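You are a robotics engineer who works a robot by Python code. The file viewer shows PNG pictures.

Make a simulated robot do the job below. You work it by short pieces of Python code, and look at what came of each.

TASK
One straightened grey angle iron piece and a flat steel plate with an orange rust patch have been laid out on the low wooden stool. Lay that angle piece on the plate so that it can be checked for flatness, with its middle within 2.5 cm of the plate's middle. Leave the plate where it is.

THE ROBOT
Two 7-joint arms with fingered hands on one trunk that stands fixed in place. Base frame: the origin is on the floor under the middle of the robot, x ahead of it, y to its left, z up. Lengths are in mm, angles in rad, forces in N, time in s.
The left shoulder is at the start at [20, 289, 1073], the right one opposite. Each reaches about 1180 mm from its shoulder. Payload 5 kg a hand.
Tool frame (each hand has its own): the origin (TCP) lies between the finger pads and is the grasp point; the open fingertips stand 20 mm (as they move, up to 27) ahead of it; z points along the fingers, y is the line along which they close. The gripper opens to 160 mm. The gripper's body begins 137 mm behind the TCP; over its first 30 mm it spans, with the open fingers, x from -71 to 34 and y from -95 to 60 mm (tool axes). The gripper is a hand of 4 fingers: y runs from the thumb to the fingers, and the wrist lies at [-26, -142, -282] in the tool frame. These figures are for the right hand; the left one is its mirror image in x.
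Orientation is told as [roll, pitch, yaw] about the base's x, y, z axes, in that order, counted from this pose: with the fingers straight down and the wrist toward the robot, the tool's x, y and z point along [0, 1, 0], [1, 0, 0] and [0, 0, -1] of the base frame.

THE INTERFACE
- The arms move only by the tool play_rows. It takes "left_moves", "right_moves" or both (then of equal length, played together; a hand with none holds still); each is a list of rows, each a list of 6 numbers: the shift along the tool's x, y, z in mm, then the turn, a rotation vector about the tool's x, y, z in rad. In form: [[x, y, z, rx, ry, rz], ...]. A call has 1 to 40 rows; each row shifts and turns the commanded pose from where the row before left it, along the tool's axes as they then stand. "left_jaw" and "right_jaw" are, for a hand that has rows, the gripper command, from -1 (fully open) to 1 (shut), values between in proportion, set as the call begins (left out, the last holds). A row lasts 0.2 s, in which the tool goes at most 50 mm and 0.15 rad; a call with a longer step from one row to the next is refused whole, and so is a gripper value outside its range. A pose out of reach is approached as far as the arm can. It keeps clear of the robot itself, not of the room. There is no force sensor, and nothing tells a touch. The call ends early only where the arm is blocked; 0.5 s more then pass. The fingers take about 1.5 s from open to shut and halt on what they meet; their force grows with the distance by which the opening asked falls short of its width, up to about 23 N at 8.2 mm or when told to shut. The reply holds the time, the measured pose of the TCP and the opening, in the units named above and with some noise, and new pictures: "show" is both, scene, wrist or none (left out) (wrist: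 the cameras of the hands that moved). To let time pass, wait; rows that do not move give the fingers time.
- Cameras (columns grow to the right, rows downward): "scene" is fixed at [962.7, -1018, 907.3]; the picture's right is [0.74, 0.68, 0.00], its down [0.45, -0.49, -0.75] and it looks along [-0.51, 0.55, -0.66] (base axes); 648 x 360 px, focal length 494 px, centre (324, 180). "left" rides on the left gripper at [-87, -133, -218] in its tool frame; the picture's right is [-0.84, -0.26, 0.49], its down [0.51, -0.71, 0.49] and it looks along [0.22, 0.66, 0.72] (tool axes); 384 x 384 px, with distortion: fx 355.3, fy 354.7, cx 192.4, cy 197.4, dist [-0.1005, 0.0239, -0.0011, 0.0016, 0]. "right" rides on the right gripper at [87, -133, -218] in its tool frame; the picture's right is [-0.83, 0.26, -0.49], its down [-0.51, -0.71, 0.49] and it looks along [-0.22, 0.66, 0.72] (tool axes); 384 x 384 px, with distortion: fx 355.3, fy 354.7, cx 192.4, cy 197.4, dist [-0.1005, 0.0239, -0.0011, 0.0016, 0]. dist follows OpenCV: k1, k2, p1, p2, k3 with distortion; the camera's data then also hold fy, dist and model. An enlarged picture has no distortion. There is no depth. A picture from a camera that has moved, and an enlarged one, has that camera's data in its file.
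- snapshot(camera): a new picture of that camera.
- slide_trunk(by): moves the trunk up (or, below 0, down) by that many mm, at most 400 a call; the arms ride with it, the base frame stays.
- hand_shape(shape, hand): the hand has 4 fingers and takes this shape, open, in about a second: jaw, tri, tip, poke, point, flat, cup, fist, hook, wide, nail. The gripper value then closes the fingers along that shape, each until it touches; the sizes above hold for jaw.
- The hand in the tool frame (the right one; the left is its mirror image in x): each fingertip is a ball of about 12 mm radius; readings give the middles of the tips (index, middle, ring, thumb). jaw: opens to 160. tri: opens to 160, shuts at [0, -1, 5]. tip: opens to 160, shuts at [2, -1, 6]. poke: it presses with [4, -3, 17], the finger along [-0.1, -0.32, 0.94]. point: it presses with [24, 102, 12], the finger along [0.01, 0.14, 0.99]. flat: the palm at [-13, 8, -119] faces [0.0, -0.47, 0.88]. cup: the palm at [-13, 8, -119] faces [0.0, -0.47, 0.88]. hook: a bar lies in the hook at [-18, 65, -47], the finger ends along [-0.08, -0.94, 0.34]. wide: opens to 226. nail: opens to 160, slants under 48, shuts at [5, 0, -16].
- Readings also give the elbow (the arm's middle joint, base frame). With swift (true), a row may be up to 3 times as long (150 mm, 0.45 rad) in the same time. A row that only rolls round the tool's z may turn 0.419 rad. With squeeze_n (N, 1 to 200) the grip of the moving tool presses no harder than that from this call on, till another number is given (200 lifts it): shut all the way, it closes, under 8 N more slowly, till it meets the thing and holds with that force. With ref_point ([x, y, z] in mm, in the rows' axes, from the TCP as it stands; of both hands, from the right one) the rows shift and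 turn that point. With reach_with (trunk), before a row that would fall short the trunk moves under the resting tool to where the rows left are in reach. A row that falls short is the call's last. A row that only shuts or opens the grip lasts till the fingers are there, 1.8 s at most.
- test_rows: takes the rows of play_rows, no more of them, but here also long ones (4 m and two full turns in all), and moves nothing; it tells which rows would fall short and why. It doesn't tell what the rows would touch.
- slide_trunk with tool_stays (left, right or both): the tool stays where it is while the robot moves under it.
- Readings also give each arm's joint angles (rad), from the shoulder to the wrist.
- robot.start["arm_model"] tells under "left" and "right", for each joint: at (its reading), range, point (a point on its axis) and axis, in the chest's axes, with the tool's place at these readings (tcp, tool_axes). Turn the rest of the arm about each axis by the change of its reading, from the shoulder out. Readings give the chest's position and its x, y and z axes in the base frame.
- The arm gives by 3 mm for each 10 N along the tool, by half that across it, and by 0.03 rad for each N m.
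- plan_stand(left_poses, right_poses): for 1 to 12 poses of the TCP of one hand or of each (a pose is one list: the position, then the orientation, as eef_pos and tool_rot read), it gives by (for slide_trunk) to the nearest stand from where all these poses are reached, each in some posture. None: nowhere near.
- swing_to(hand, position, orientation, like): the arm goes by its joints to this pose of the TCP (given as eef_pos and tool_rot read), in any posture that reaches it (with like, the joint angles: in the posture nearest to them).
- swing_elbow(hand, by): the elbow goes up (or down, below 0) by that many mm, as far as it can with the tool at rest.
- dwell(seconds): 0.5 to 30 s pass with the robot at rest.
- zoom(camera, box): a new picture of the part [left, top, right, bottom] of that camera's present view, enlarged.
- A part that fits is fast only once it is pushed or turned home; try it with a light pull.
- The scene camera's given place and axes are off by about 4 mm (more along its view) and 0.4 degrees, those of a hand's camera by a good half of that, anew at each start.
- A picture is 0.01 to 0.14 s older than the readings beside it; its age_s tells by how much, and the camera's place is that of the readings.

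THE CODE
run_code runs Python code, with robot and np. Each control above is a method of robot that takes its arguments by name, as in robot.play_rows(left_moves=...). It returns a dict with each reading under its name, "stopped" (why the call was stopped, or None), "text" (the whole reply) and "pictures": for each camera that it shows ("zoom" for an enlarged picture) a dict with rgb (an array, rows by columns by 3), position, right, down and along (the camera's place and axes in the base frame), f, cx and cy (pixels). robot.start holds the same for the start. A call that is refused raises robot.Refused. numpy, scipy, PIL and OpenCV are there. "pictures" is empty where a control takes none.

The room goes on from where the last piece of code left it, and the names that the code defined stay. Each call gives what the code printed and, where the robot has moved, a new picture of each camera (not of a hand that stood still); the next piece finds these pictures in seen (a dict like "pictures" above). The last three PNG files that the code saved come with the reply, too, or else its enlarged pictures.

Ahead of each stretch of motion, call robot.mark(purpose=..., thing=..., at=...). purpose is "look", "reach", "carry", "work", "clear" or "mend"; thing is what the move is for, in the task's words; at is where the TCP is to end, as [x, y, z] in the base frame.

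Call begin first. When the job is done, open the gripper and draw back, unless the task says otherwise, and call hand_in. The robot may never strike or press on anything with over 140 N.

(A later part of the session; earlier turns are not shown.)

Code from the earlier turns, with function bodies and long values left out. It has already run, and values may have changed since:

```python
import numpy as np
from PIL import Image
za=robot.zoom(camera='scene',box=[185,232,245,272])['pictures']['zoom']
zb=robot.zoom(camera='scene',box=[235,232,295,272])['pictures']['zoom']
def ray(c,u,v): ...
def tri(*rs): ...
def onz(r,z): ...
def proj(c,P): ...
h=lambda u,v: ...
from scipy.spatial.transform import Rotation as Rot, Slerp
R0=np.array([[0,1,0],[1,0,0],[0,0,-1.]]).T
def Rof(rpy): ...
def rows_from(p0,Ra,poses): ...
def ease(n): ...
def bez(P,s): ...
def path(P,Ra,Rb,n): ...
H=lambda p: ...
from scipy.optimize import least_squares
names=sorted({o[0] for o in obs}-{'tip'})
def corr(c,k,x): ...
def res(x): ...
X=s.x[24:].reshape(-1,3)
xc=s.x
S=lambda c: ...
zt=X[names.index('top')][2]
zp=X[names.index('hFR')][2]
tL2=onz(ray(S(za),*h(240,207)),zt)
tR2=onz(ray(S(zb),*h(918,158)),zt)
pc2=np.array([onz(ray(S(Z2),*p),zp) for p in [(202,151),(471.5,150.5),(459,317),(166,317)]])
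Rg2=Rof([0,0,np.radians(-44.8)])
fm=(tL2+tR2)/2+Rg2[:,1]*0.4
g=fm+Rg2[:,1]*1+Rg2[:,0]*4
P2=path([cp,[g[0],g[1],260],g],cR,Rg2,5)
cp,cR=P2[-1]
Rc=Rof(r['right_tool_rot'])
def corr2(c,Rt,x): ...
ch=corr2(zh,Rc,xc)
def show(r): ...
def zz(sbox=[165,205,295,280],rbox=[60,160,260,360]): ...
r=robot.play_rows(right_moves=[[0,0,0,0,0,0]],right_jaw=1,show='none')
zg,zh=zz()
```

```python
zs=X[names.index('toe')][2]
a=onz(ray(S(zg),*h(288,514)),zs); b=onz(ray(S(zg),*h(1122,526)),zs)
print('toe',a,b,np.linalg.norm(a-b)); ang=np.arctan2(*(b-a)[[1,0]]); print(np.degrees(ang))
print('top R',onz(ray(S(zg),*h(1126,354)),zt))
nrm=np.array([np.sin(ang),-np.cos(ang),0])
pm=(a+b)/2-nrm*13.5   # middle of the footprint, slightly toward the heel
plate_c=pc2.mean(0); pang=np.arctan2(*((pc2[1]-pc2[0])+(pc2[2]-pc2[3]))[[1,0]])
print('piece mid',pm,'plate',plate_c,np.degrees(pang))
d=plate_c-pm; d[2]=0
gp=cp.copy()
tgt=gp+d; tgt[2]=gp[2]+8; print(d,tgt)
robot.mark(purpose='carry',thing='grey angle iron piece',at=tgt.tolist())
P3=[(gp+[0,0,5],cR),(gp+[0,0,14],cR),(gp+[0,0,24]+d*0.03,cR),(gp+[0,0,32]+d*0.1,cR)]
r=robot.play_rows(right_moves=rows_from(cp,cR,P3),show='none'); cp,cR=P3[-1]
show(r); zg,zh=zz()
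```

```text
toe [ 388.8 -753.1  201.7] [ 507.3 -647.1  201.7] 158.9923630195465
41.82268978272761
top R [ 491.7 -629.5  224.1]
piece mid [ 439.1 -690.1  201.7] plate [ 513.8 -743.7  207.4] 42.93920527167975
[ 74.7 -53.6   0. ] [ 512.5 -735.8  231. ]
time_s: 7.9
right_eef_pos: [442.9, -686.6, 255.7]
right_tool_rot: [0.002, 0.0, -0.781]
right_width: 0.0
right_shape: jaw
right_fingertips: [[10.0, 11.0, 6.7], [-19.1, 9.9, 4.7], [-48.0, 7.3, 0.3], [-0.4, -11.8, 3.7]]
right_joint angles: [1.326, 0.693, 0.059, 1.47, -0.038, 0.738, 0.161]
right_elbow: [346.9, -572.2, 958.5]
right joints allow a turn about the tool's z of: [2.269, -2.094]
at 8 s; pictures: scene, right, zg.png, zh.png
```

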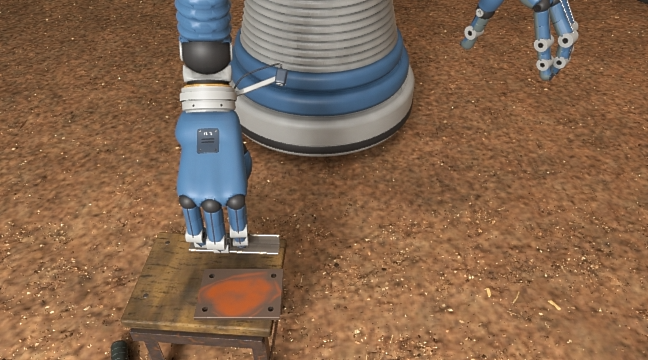

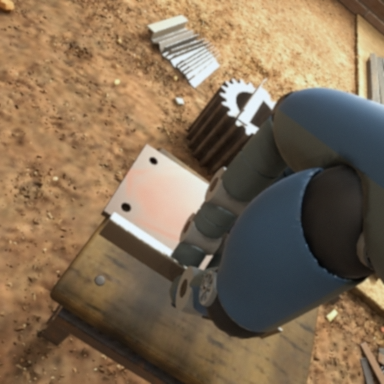

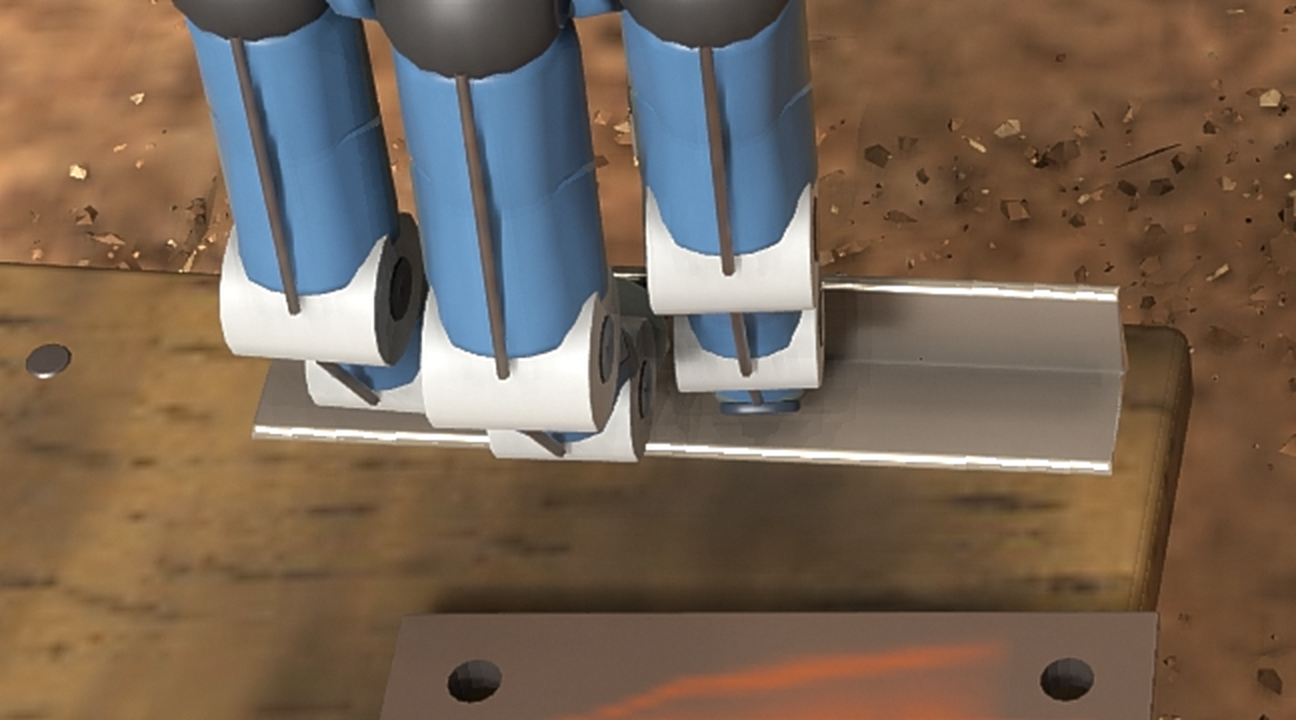

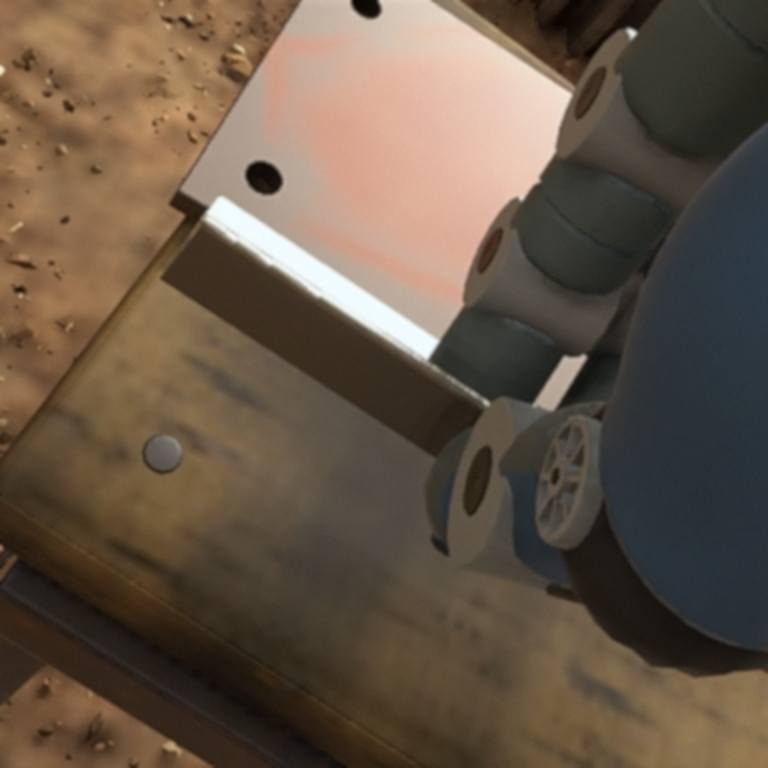

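```python
Rc=Rof(r['right_tool_rot'])
# piece model from the first fit (frame: u along, w toward the toe, z up; origin on the underside, middle of the heel)
e_u=(tR2-tL2)/np.linalg.norm(tR2-tL2); e_w=np.array([e_u[1],-e_u[0],0])
O=(tL2+tR2)/2; O[2]=199.3
Rp0=np.c_[e_u,-e_w,[0,0,1]]   # right-handed: y points away from the toe
loc=lambda P:Rp0.T@(P-O)
M={'top':loc(X[names.index('top')]),'bot':loc(X[names.index('bot')]),'toe':loc(X[names.index('toe')]),
   'toeL':loc(onz(ray(S(za),*h(246,524)),zs)),'creaseR':loc(onz(ray(S(zb),*h(925,315)),zs))}
print(M)
def fitpose(ob,cams,p0):
    def f(x):
        Rp=Rot.from_rotvec(x[3:]).as_matrix()@Rp0; out=[]
        for n,k,uv in ob:
            P=x[:3]+Rp@M[n]; c=cams[k]
            out+=list((proj(c,P)-h(*uv))*np.linalg.norm(P-c['position'])/c['f'])
        return np.array(out)
    s=least_squares(f,np.r_[p0,0,0,0]); Rp=Rot.from_rotvec(s.x[3:]).as_matrix()@Rp0
    print('res',s.fun); print('origin',s.x[:3],'rpy',np.degrees(Rot.from_matrix(Rp).as_euler('xyz')))
    for q in ([80,0,0],[80,-24,0],[-80,0,0],[-80,-24,0]): print(q,s.x[:3]+Rp@q)
    return s.x[:3],Rp
ch=corr2(zh,Rc,xc)
print('hand cam check',onz(ray(ch,*h(264,178)),zp)-X[names.index('hFR')],onz(ray(ch,*h(162.5,453.5)),199.9)-X[names.index('nail')])
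off=onz(ray(ch,*h(264,178)),zp)-X[names.index('hFR')]; ch['position']=ch['position']-off
ob=[('top','s',(1117,289)),('toe','s',(1110,465)),('toeL','s',(254,429)),('creaseR','s',(1124,371)),
    ('top','h',(205,213)),('bot','h',(162,277)),('toe','h',(219,197))]
po,Rp=fitpose(ob,{'s':S(zg),'h':ch},O+[7,-5,32])
print(cp)
```

```text
{'top': array([79.6, -0.2, 24.8]), 'bot': array([79.7,  0.9,  1.1]), 'toe': array([ 79.4, -23. ,   2.4]), 'toeL': array([-79.5, -22.7,   2.4]), 'creaseR': array([79.2, -1.7,  2.4])}
hand cam check [ 0.4  0.3 -0. ] [0.8 0.3 0. ]
res [ 0.3  0.3  0.2 -0.2  0.1 -0.  -0.2 -0.1  0.2  0.2  0.1 -0.1  0.1  0. ]
origin [ 440.1 -688.8  233.3] rpy [ 4.3  0.4 40.3]
[80, 0, 0] [ 501.1 -637.1  232.7]
[80, -24, 0] [ 516.6 -655.3  230.9]
[-80, 0, 0] [ 379.1 -740.6  233.9]
[-80, -24, 0] [ 394.6 -758.9  232.1]
[ 445.2 -687.6  255. ]
at 8 s; pictures: none, as the robot has not moved
```

```python
Rt=Rot.from_euler('z',pang).as_matrix()
pt=plate_c-Rt@np.array([0,-10,0]); pt[2]=207.0
dR=Rt@Rp.T
hp=pt+dR@(cp-po); hR=dR@cR
print(hp,np.degrees(Rot.from_matrix(hR@R0.T).as_euler('xyz')))
above=hp+[0,0,9]
P4=path([cp,[hp[0]-8,hp[1]+6,cp[2]+6],above],cR,hR,6)+[(hp+[0,0,4],hR),(hp+[0,0,1.5],hR),(hp,hR)]
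rows=rows_from(cp,cR,P4); print(np.round(rows,2))
t=robot.test_rows(right_moves=rows); print(t['text'])
robot.mark(purpose='carry',thing='grey angle iron piece',at=hp.tolist())
r=robot.play_rows(right_moves=rows,show='none'); cp,cR=P4[-1]
show(r); zg,zh=zz(sbox=[175,245,305,325])
```

```text
[ 510.8 -733.8  228.8] [  0.1  -4.3 -42.2]
[[ 2.8 15.8 -1.  -0.   0.  -0. ]
 [ 3.4 20.   0.2 -0.   0.  -0. ]
 [ 2.9 18.6  2.7 -0.   0.  -0. ]
 [ 2.  13.5  5.2 -0.   0.  -0. ]
 [ 1.   7.5  6.4 -0.   0.  -0. ]
 [ 0.3  2.9  5.4 -0.   0.  -0. ]
 [-0.  -0.4  5.   0.   0.  -0. ]
 [-0.  -0.2  2.5  0.   0.   0. ]
 [-0.  -0.1  1.5  0.   0.   0. ]]
every row is in reach
right fingertips at the last pose, as now bent (base frame): [[525.0, -732.0, 225.0], [505.0, -753.0, 226.0], [483.0, -772.0, 231.0], [501.0, -724.0, 225.0]]
time_s: 10.0
right_eef_pos: [510.4, -731.1, 232.8]
right_tool_rot: [-0.004, -0.077, -0.735]
right_width: 0.0
right_shape: jaw
right_fingertips: [[10.0, 11.0, 6.7], [-20.0, 11.0, 5.9], [-48.0, 7.3, 0.3], [-0.4, -11.8, 3.7]]
right_joint angles: [1.204, 0.653, 0.103, 1.192, -0.054, 0.641, 0.187]
right_elbow: [341.6, -556.7, 911.5]
right joints allow a turn about the tool's z of: [1.745, -1.396]
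at 10 s; pictures: scene, right, zg.png, zh.png
```

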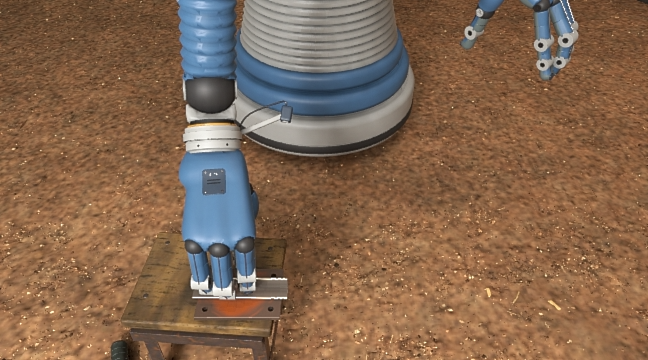

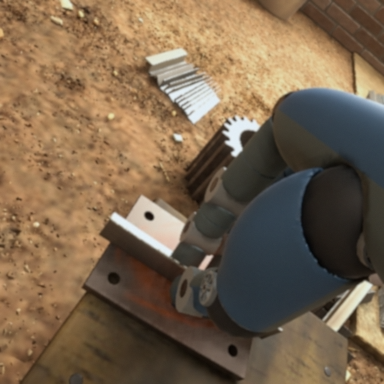

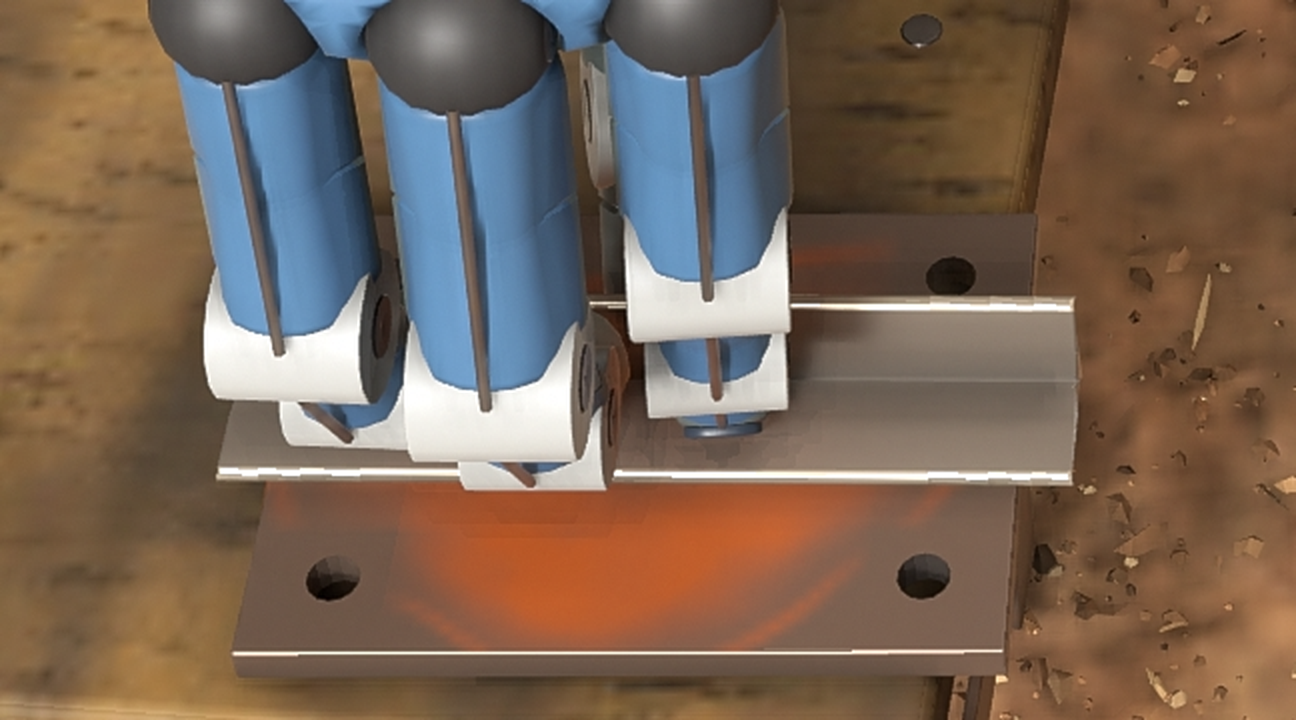

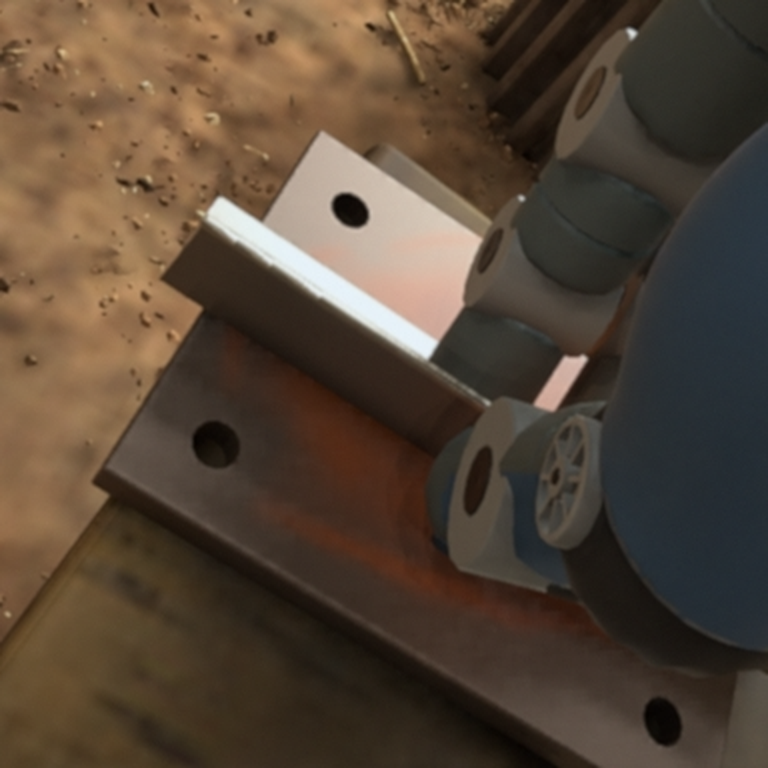

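```python
Rc=Rof(r['right_tool_rot'])
ch=corr2(zh,Rc,xc)
offs=[onz(ray(ch,*h(*uv)),zp)-X[names.index(n)] for n,uv in [('hFR',(216,444)),('hNR',(350,210)),('hFL',(662,721)),('NR',(321,131))]]
print(np.array(offs)); print('cam tcp',zh['position']-Rc@np.array([87,-133,-218]))
def fc(dv):
    c=dict(ch); c['position']=ch['position']+dv
    return np.concatenate([proj(c,X[names.index(n)])-h(*uv) for n,uv in [('hFR',(216,444)),('hNR',(350,210)),('hFL',(662,721)),('NR',(321,131))]])
sv=least_squares(fc,np.zeros(3)); print(sv.x,sv.fun); ch['position']=ch['position']+sv.x
print('scene plate check',onz(ray(S(zg),*h(924,576)),zp)-X[names.index('hNR')],onz(ray(S(zg),*h(951,276)),zp)-X[names.index('hFR')])
ob=[('top','s',(1074,299)),('toe','s',(1072,475)),('toeL','s',(217,470)),('creaseR','s',(1077,380)),
    ('top','h',(205,213)),('bot','h',(162,277)),('toe','h',(219,197))]
po2,Rp2=fitpose(ob,{'s':S(zg),'h':ch},pt)
print(pt)
```

```text
[[ 0.6  1.4  0. ]
 [ 0.4  1.4 -0.1]
 [ 0.9  1.6 -0. ]
 [ 0.3  1.5  0.2]]
cam tcp [ 511.8 -730.7  230.1]
[-0.8 -0.9  0.9] [ 0.1 -0.1 -0.1  0.   0.2 -0.  -0.3  0.1]
scene plate check [-0.2  0.1 -0.1] [-0.2  0.2 -0. ]
res [ 0.2  0.3  0.  -0.2  0.   0.   0.  -0.1  0.1  0.1  0.2 -0.   0.1  0. ]
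origin [ 508.2 -736.3  209.2] rpy [-0.   0.7 43.2]
[80, 0, 0] [ 566.5 -681.5  208.2]
[80, -24, 0] [ 582.9 -699.   208.3]
[-80, 0, 0] [ 449.8 -791.   210.2]
[-80, -24, 0] [ 466.2 -808.5  210.3]
[ 507.  -736.3  207. ]
at 10 s; pictures: none, as the robot has not moved
```

```python
q=cp+[0,0,-2.2]
robot.mark(purpose='carry',thing='grey angle iron piece',at=q.tolist())
r=robot.play_rows(right_moves=rows_from(cp,cR,[(q,cR)]),show='none'); cp=q
print(r['right_eef_pos'],r['stopped'])
robot.mark(purpose='clear',thing='grey angle iron piece',at=(cp+[-45,42,140]).tolist())
r=robot.play_rows(right_moves=[[0,0,0,0,0,0]],right_jaw=0.6,show='none')
show(r); zg,zh=zz(sbox=[175,245,305,325])
```

```text
[510.3, -731.0, 232.5] None
time_s: 13.1
right_eef_pos: [508.5, -731.0, 231.0]
right_tool_rot: [0.002, -0.065, -0.736]
right_width: 31.9
right_shape: jaw
right_fingertips: [[10.6, 28.2, 6.8], [-20.2, 28.2, 5.7], [-48.9, 29.4, 0.2], [-0.6, -32.5, 5.2]]
right_joint angles: [1.208, 0.658, 0.106, 1.19, -0.066, 0.621, 0.194]
right_elbow: [340.5, -559.1, 912.5]
right joints allow a turn about the tool's z of: [1.745, -1.396]
at 13 s; pictures: scene, right, zg.png, zh.png
```

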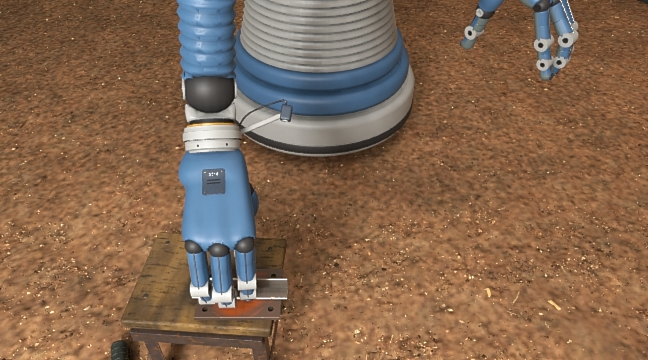

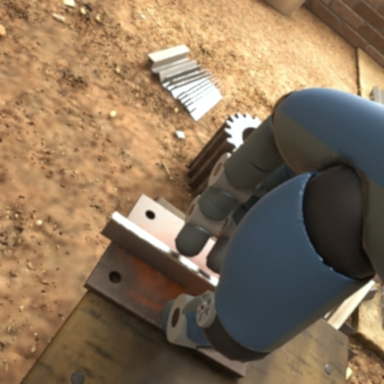

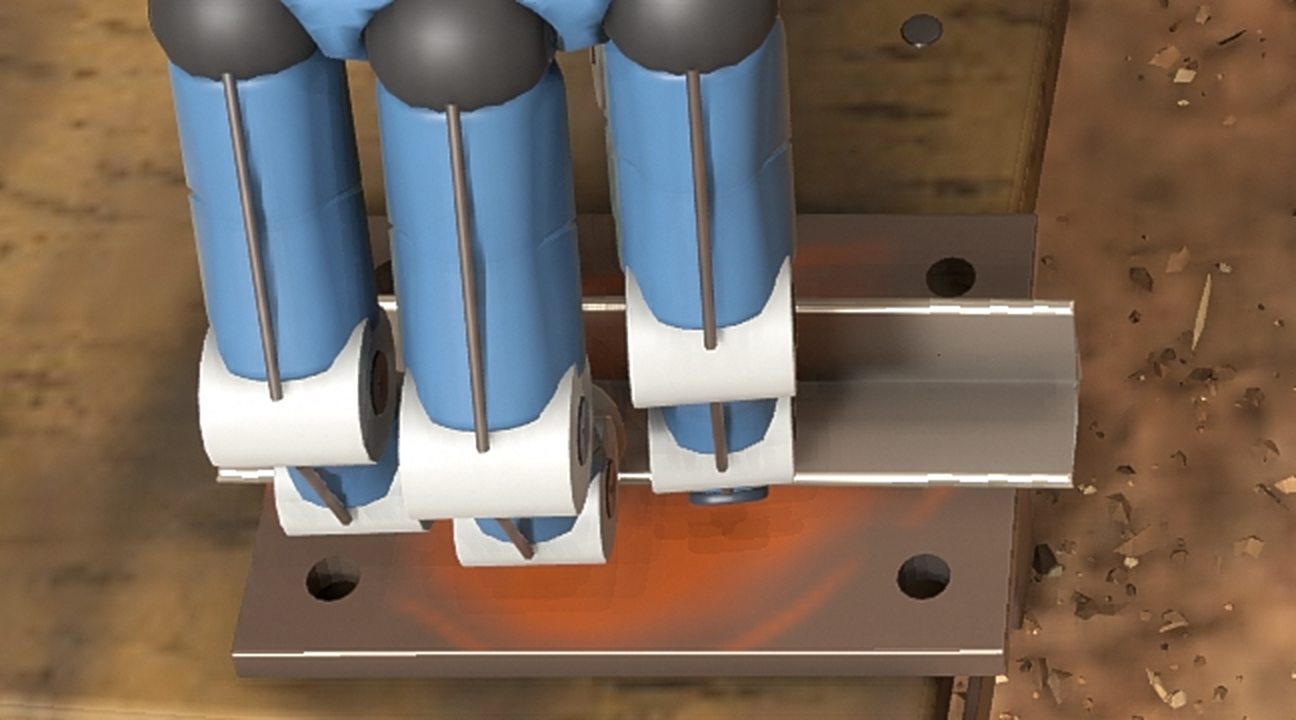

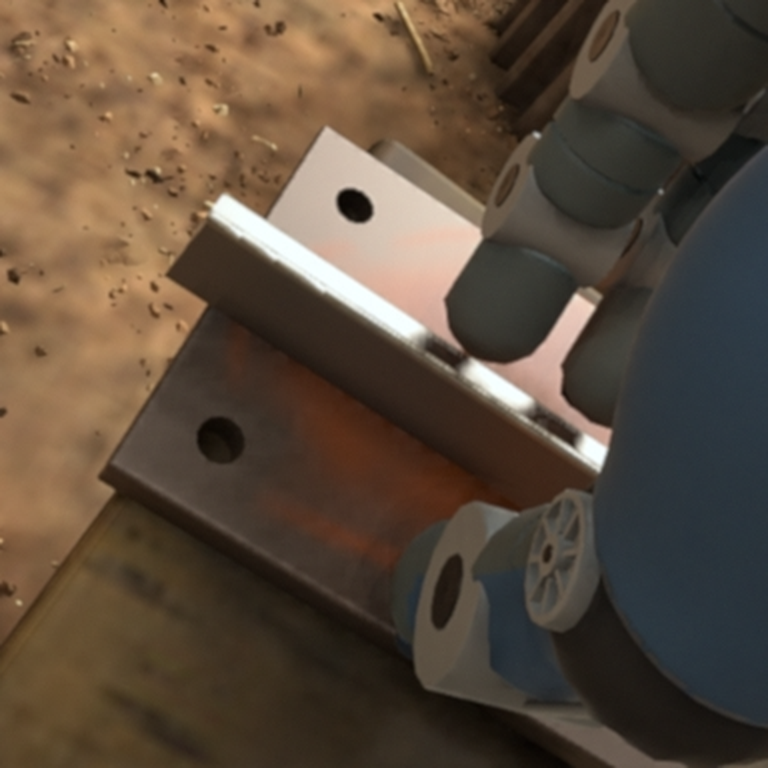

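```python
end=cp+[-60,55,150]
robot.mark(purpose='clear',thing='grey angle iron piece',at=end.tolist())
P5=path([cp,cp+[0,0,100],end],cR,cR,6)
r=robot.play_rows(right_moves=rows_from(cp,cR,P5),right_jaw=-1,show='none'); cp,cR=P5[-1]
show(r); zg,zh=zz(sbox=[175,245,305,325],rbox=[40,120,260,340])
```

```text
time_s: 15.0
right_eef_pos: [449.6, -676.6, 379.3]
right_tool_rot: [-0.004, -0.08, -0.734]
right_width: 153.3
right_shape: jaw
right_fingertips: [[11.5, 91.2, 4.4], [-18.9, 92.6, 5.9], [-46.9, 93.1, 0.8], [-0.1, -93.8, 3.2]]
right_joint angles: [1.66, 0.747, -0.106, 1.813, -0.054, 0.913, 0.051]
right_elbow: [348.9, -597.0, 1065.7]
right joints allow a turn about the tool's z of: [5.585, -5.76]
at 15 s; pictures: scene, right, zg.png, zh.png
```

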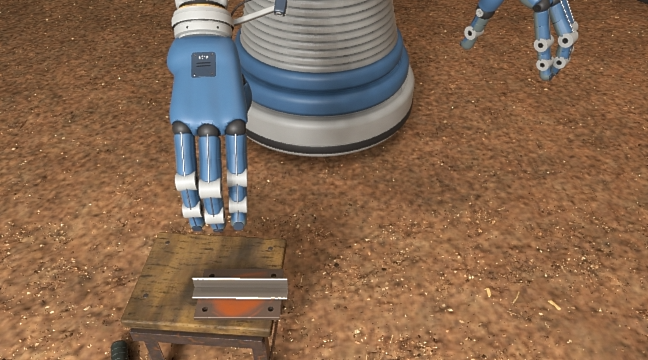

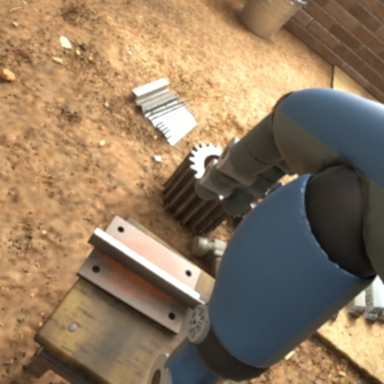

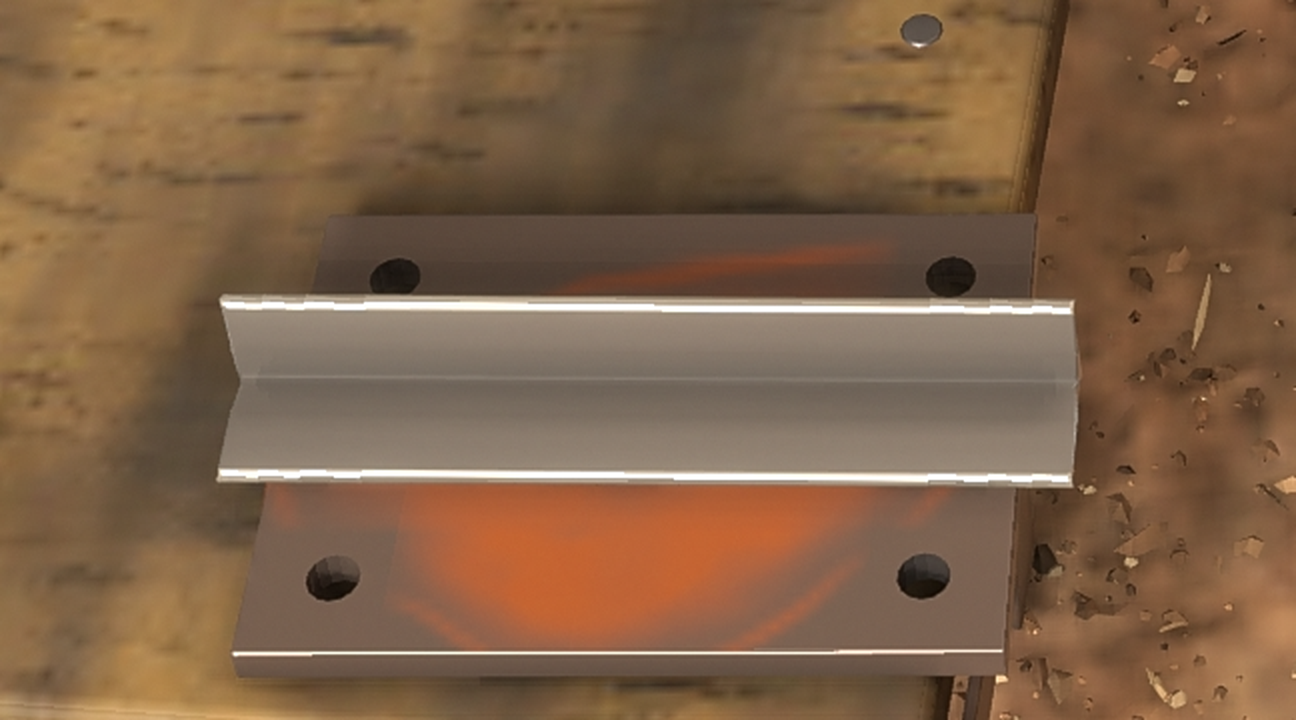

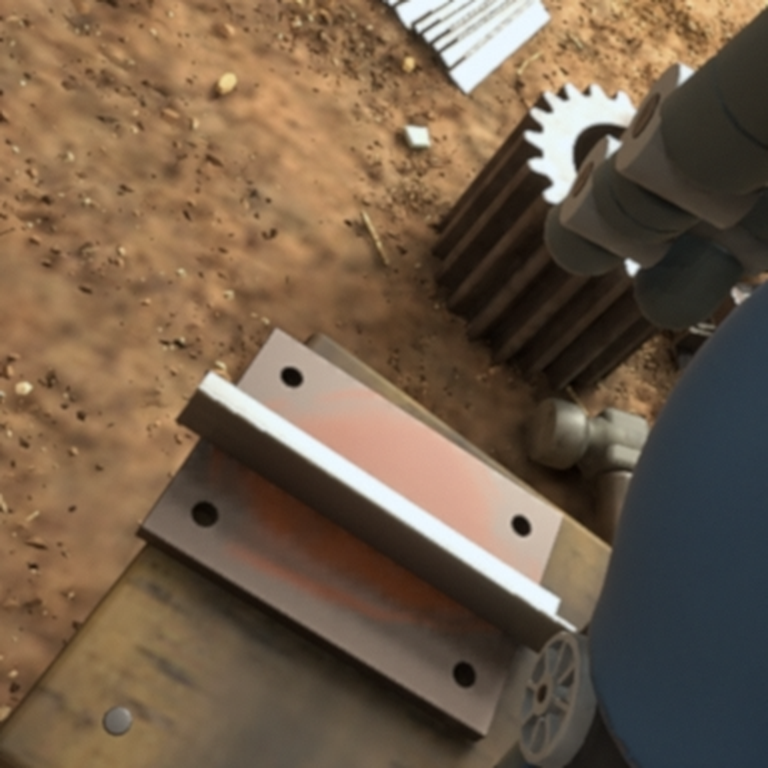

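```python
c=S(zg)
pcn=np.array([onz(ray(c,*h(*p)),zp) for p in [(328,216),(1036,214),(1003,651),(233,654)]])
print('plate now',pcn.mean(0),'shift',pcn.mean(0)-plate_c)
q=np.array([onz(ray(c,*h(220,298)),zp+24.8),onz(ray(c,*h(1074,302)),zp+24.8),onz(ray(c,*h(218,470)),zp+2.4),onz(ray(c,*h(1072,476)),zp+2.4)])
print(q,'mid',q.mean(0),'offset',np.linalg.norm((q.mean(0)-pcn.mean(0))[:2]))
```

```text
plate now [ 513.7 -743.6  207.4] shift [-0.1  0.1  0. ]
[[ 448.4 -789.8  232.2]
 [ 566.2 -681.7  232.2]
 [ 463.9 -806.2  209.8]
 [ 581.7 -698.7  209.8]] mid [ 515.  -744.1  221. ] offset 1.4809592288052735
at 15 s; pictures: none, as the robot has not moved
```

Request:
hand_in()

```text
Handed in.
```

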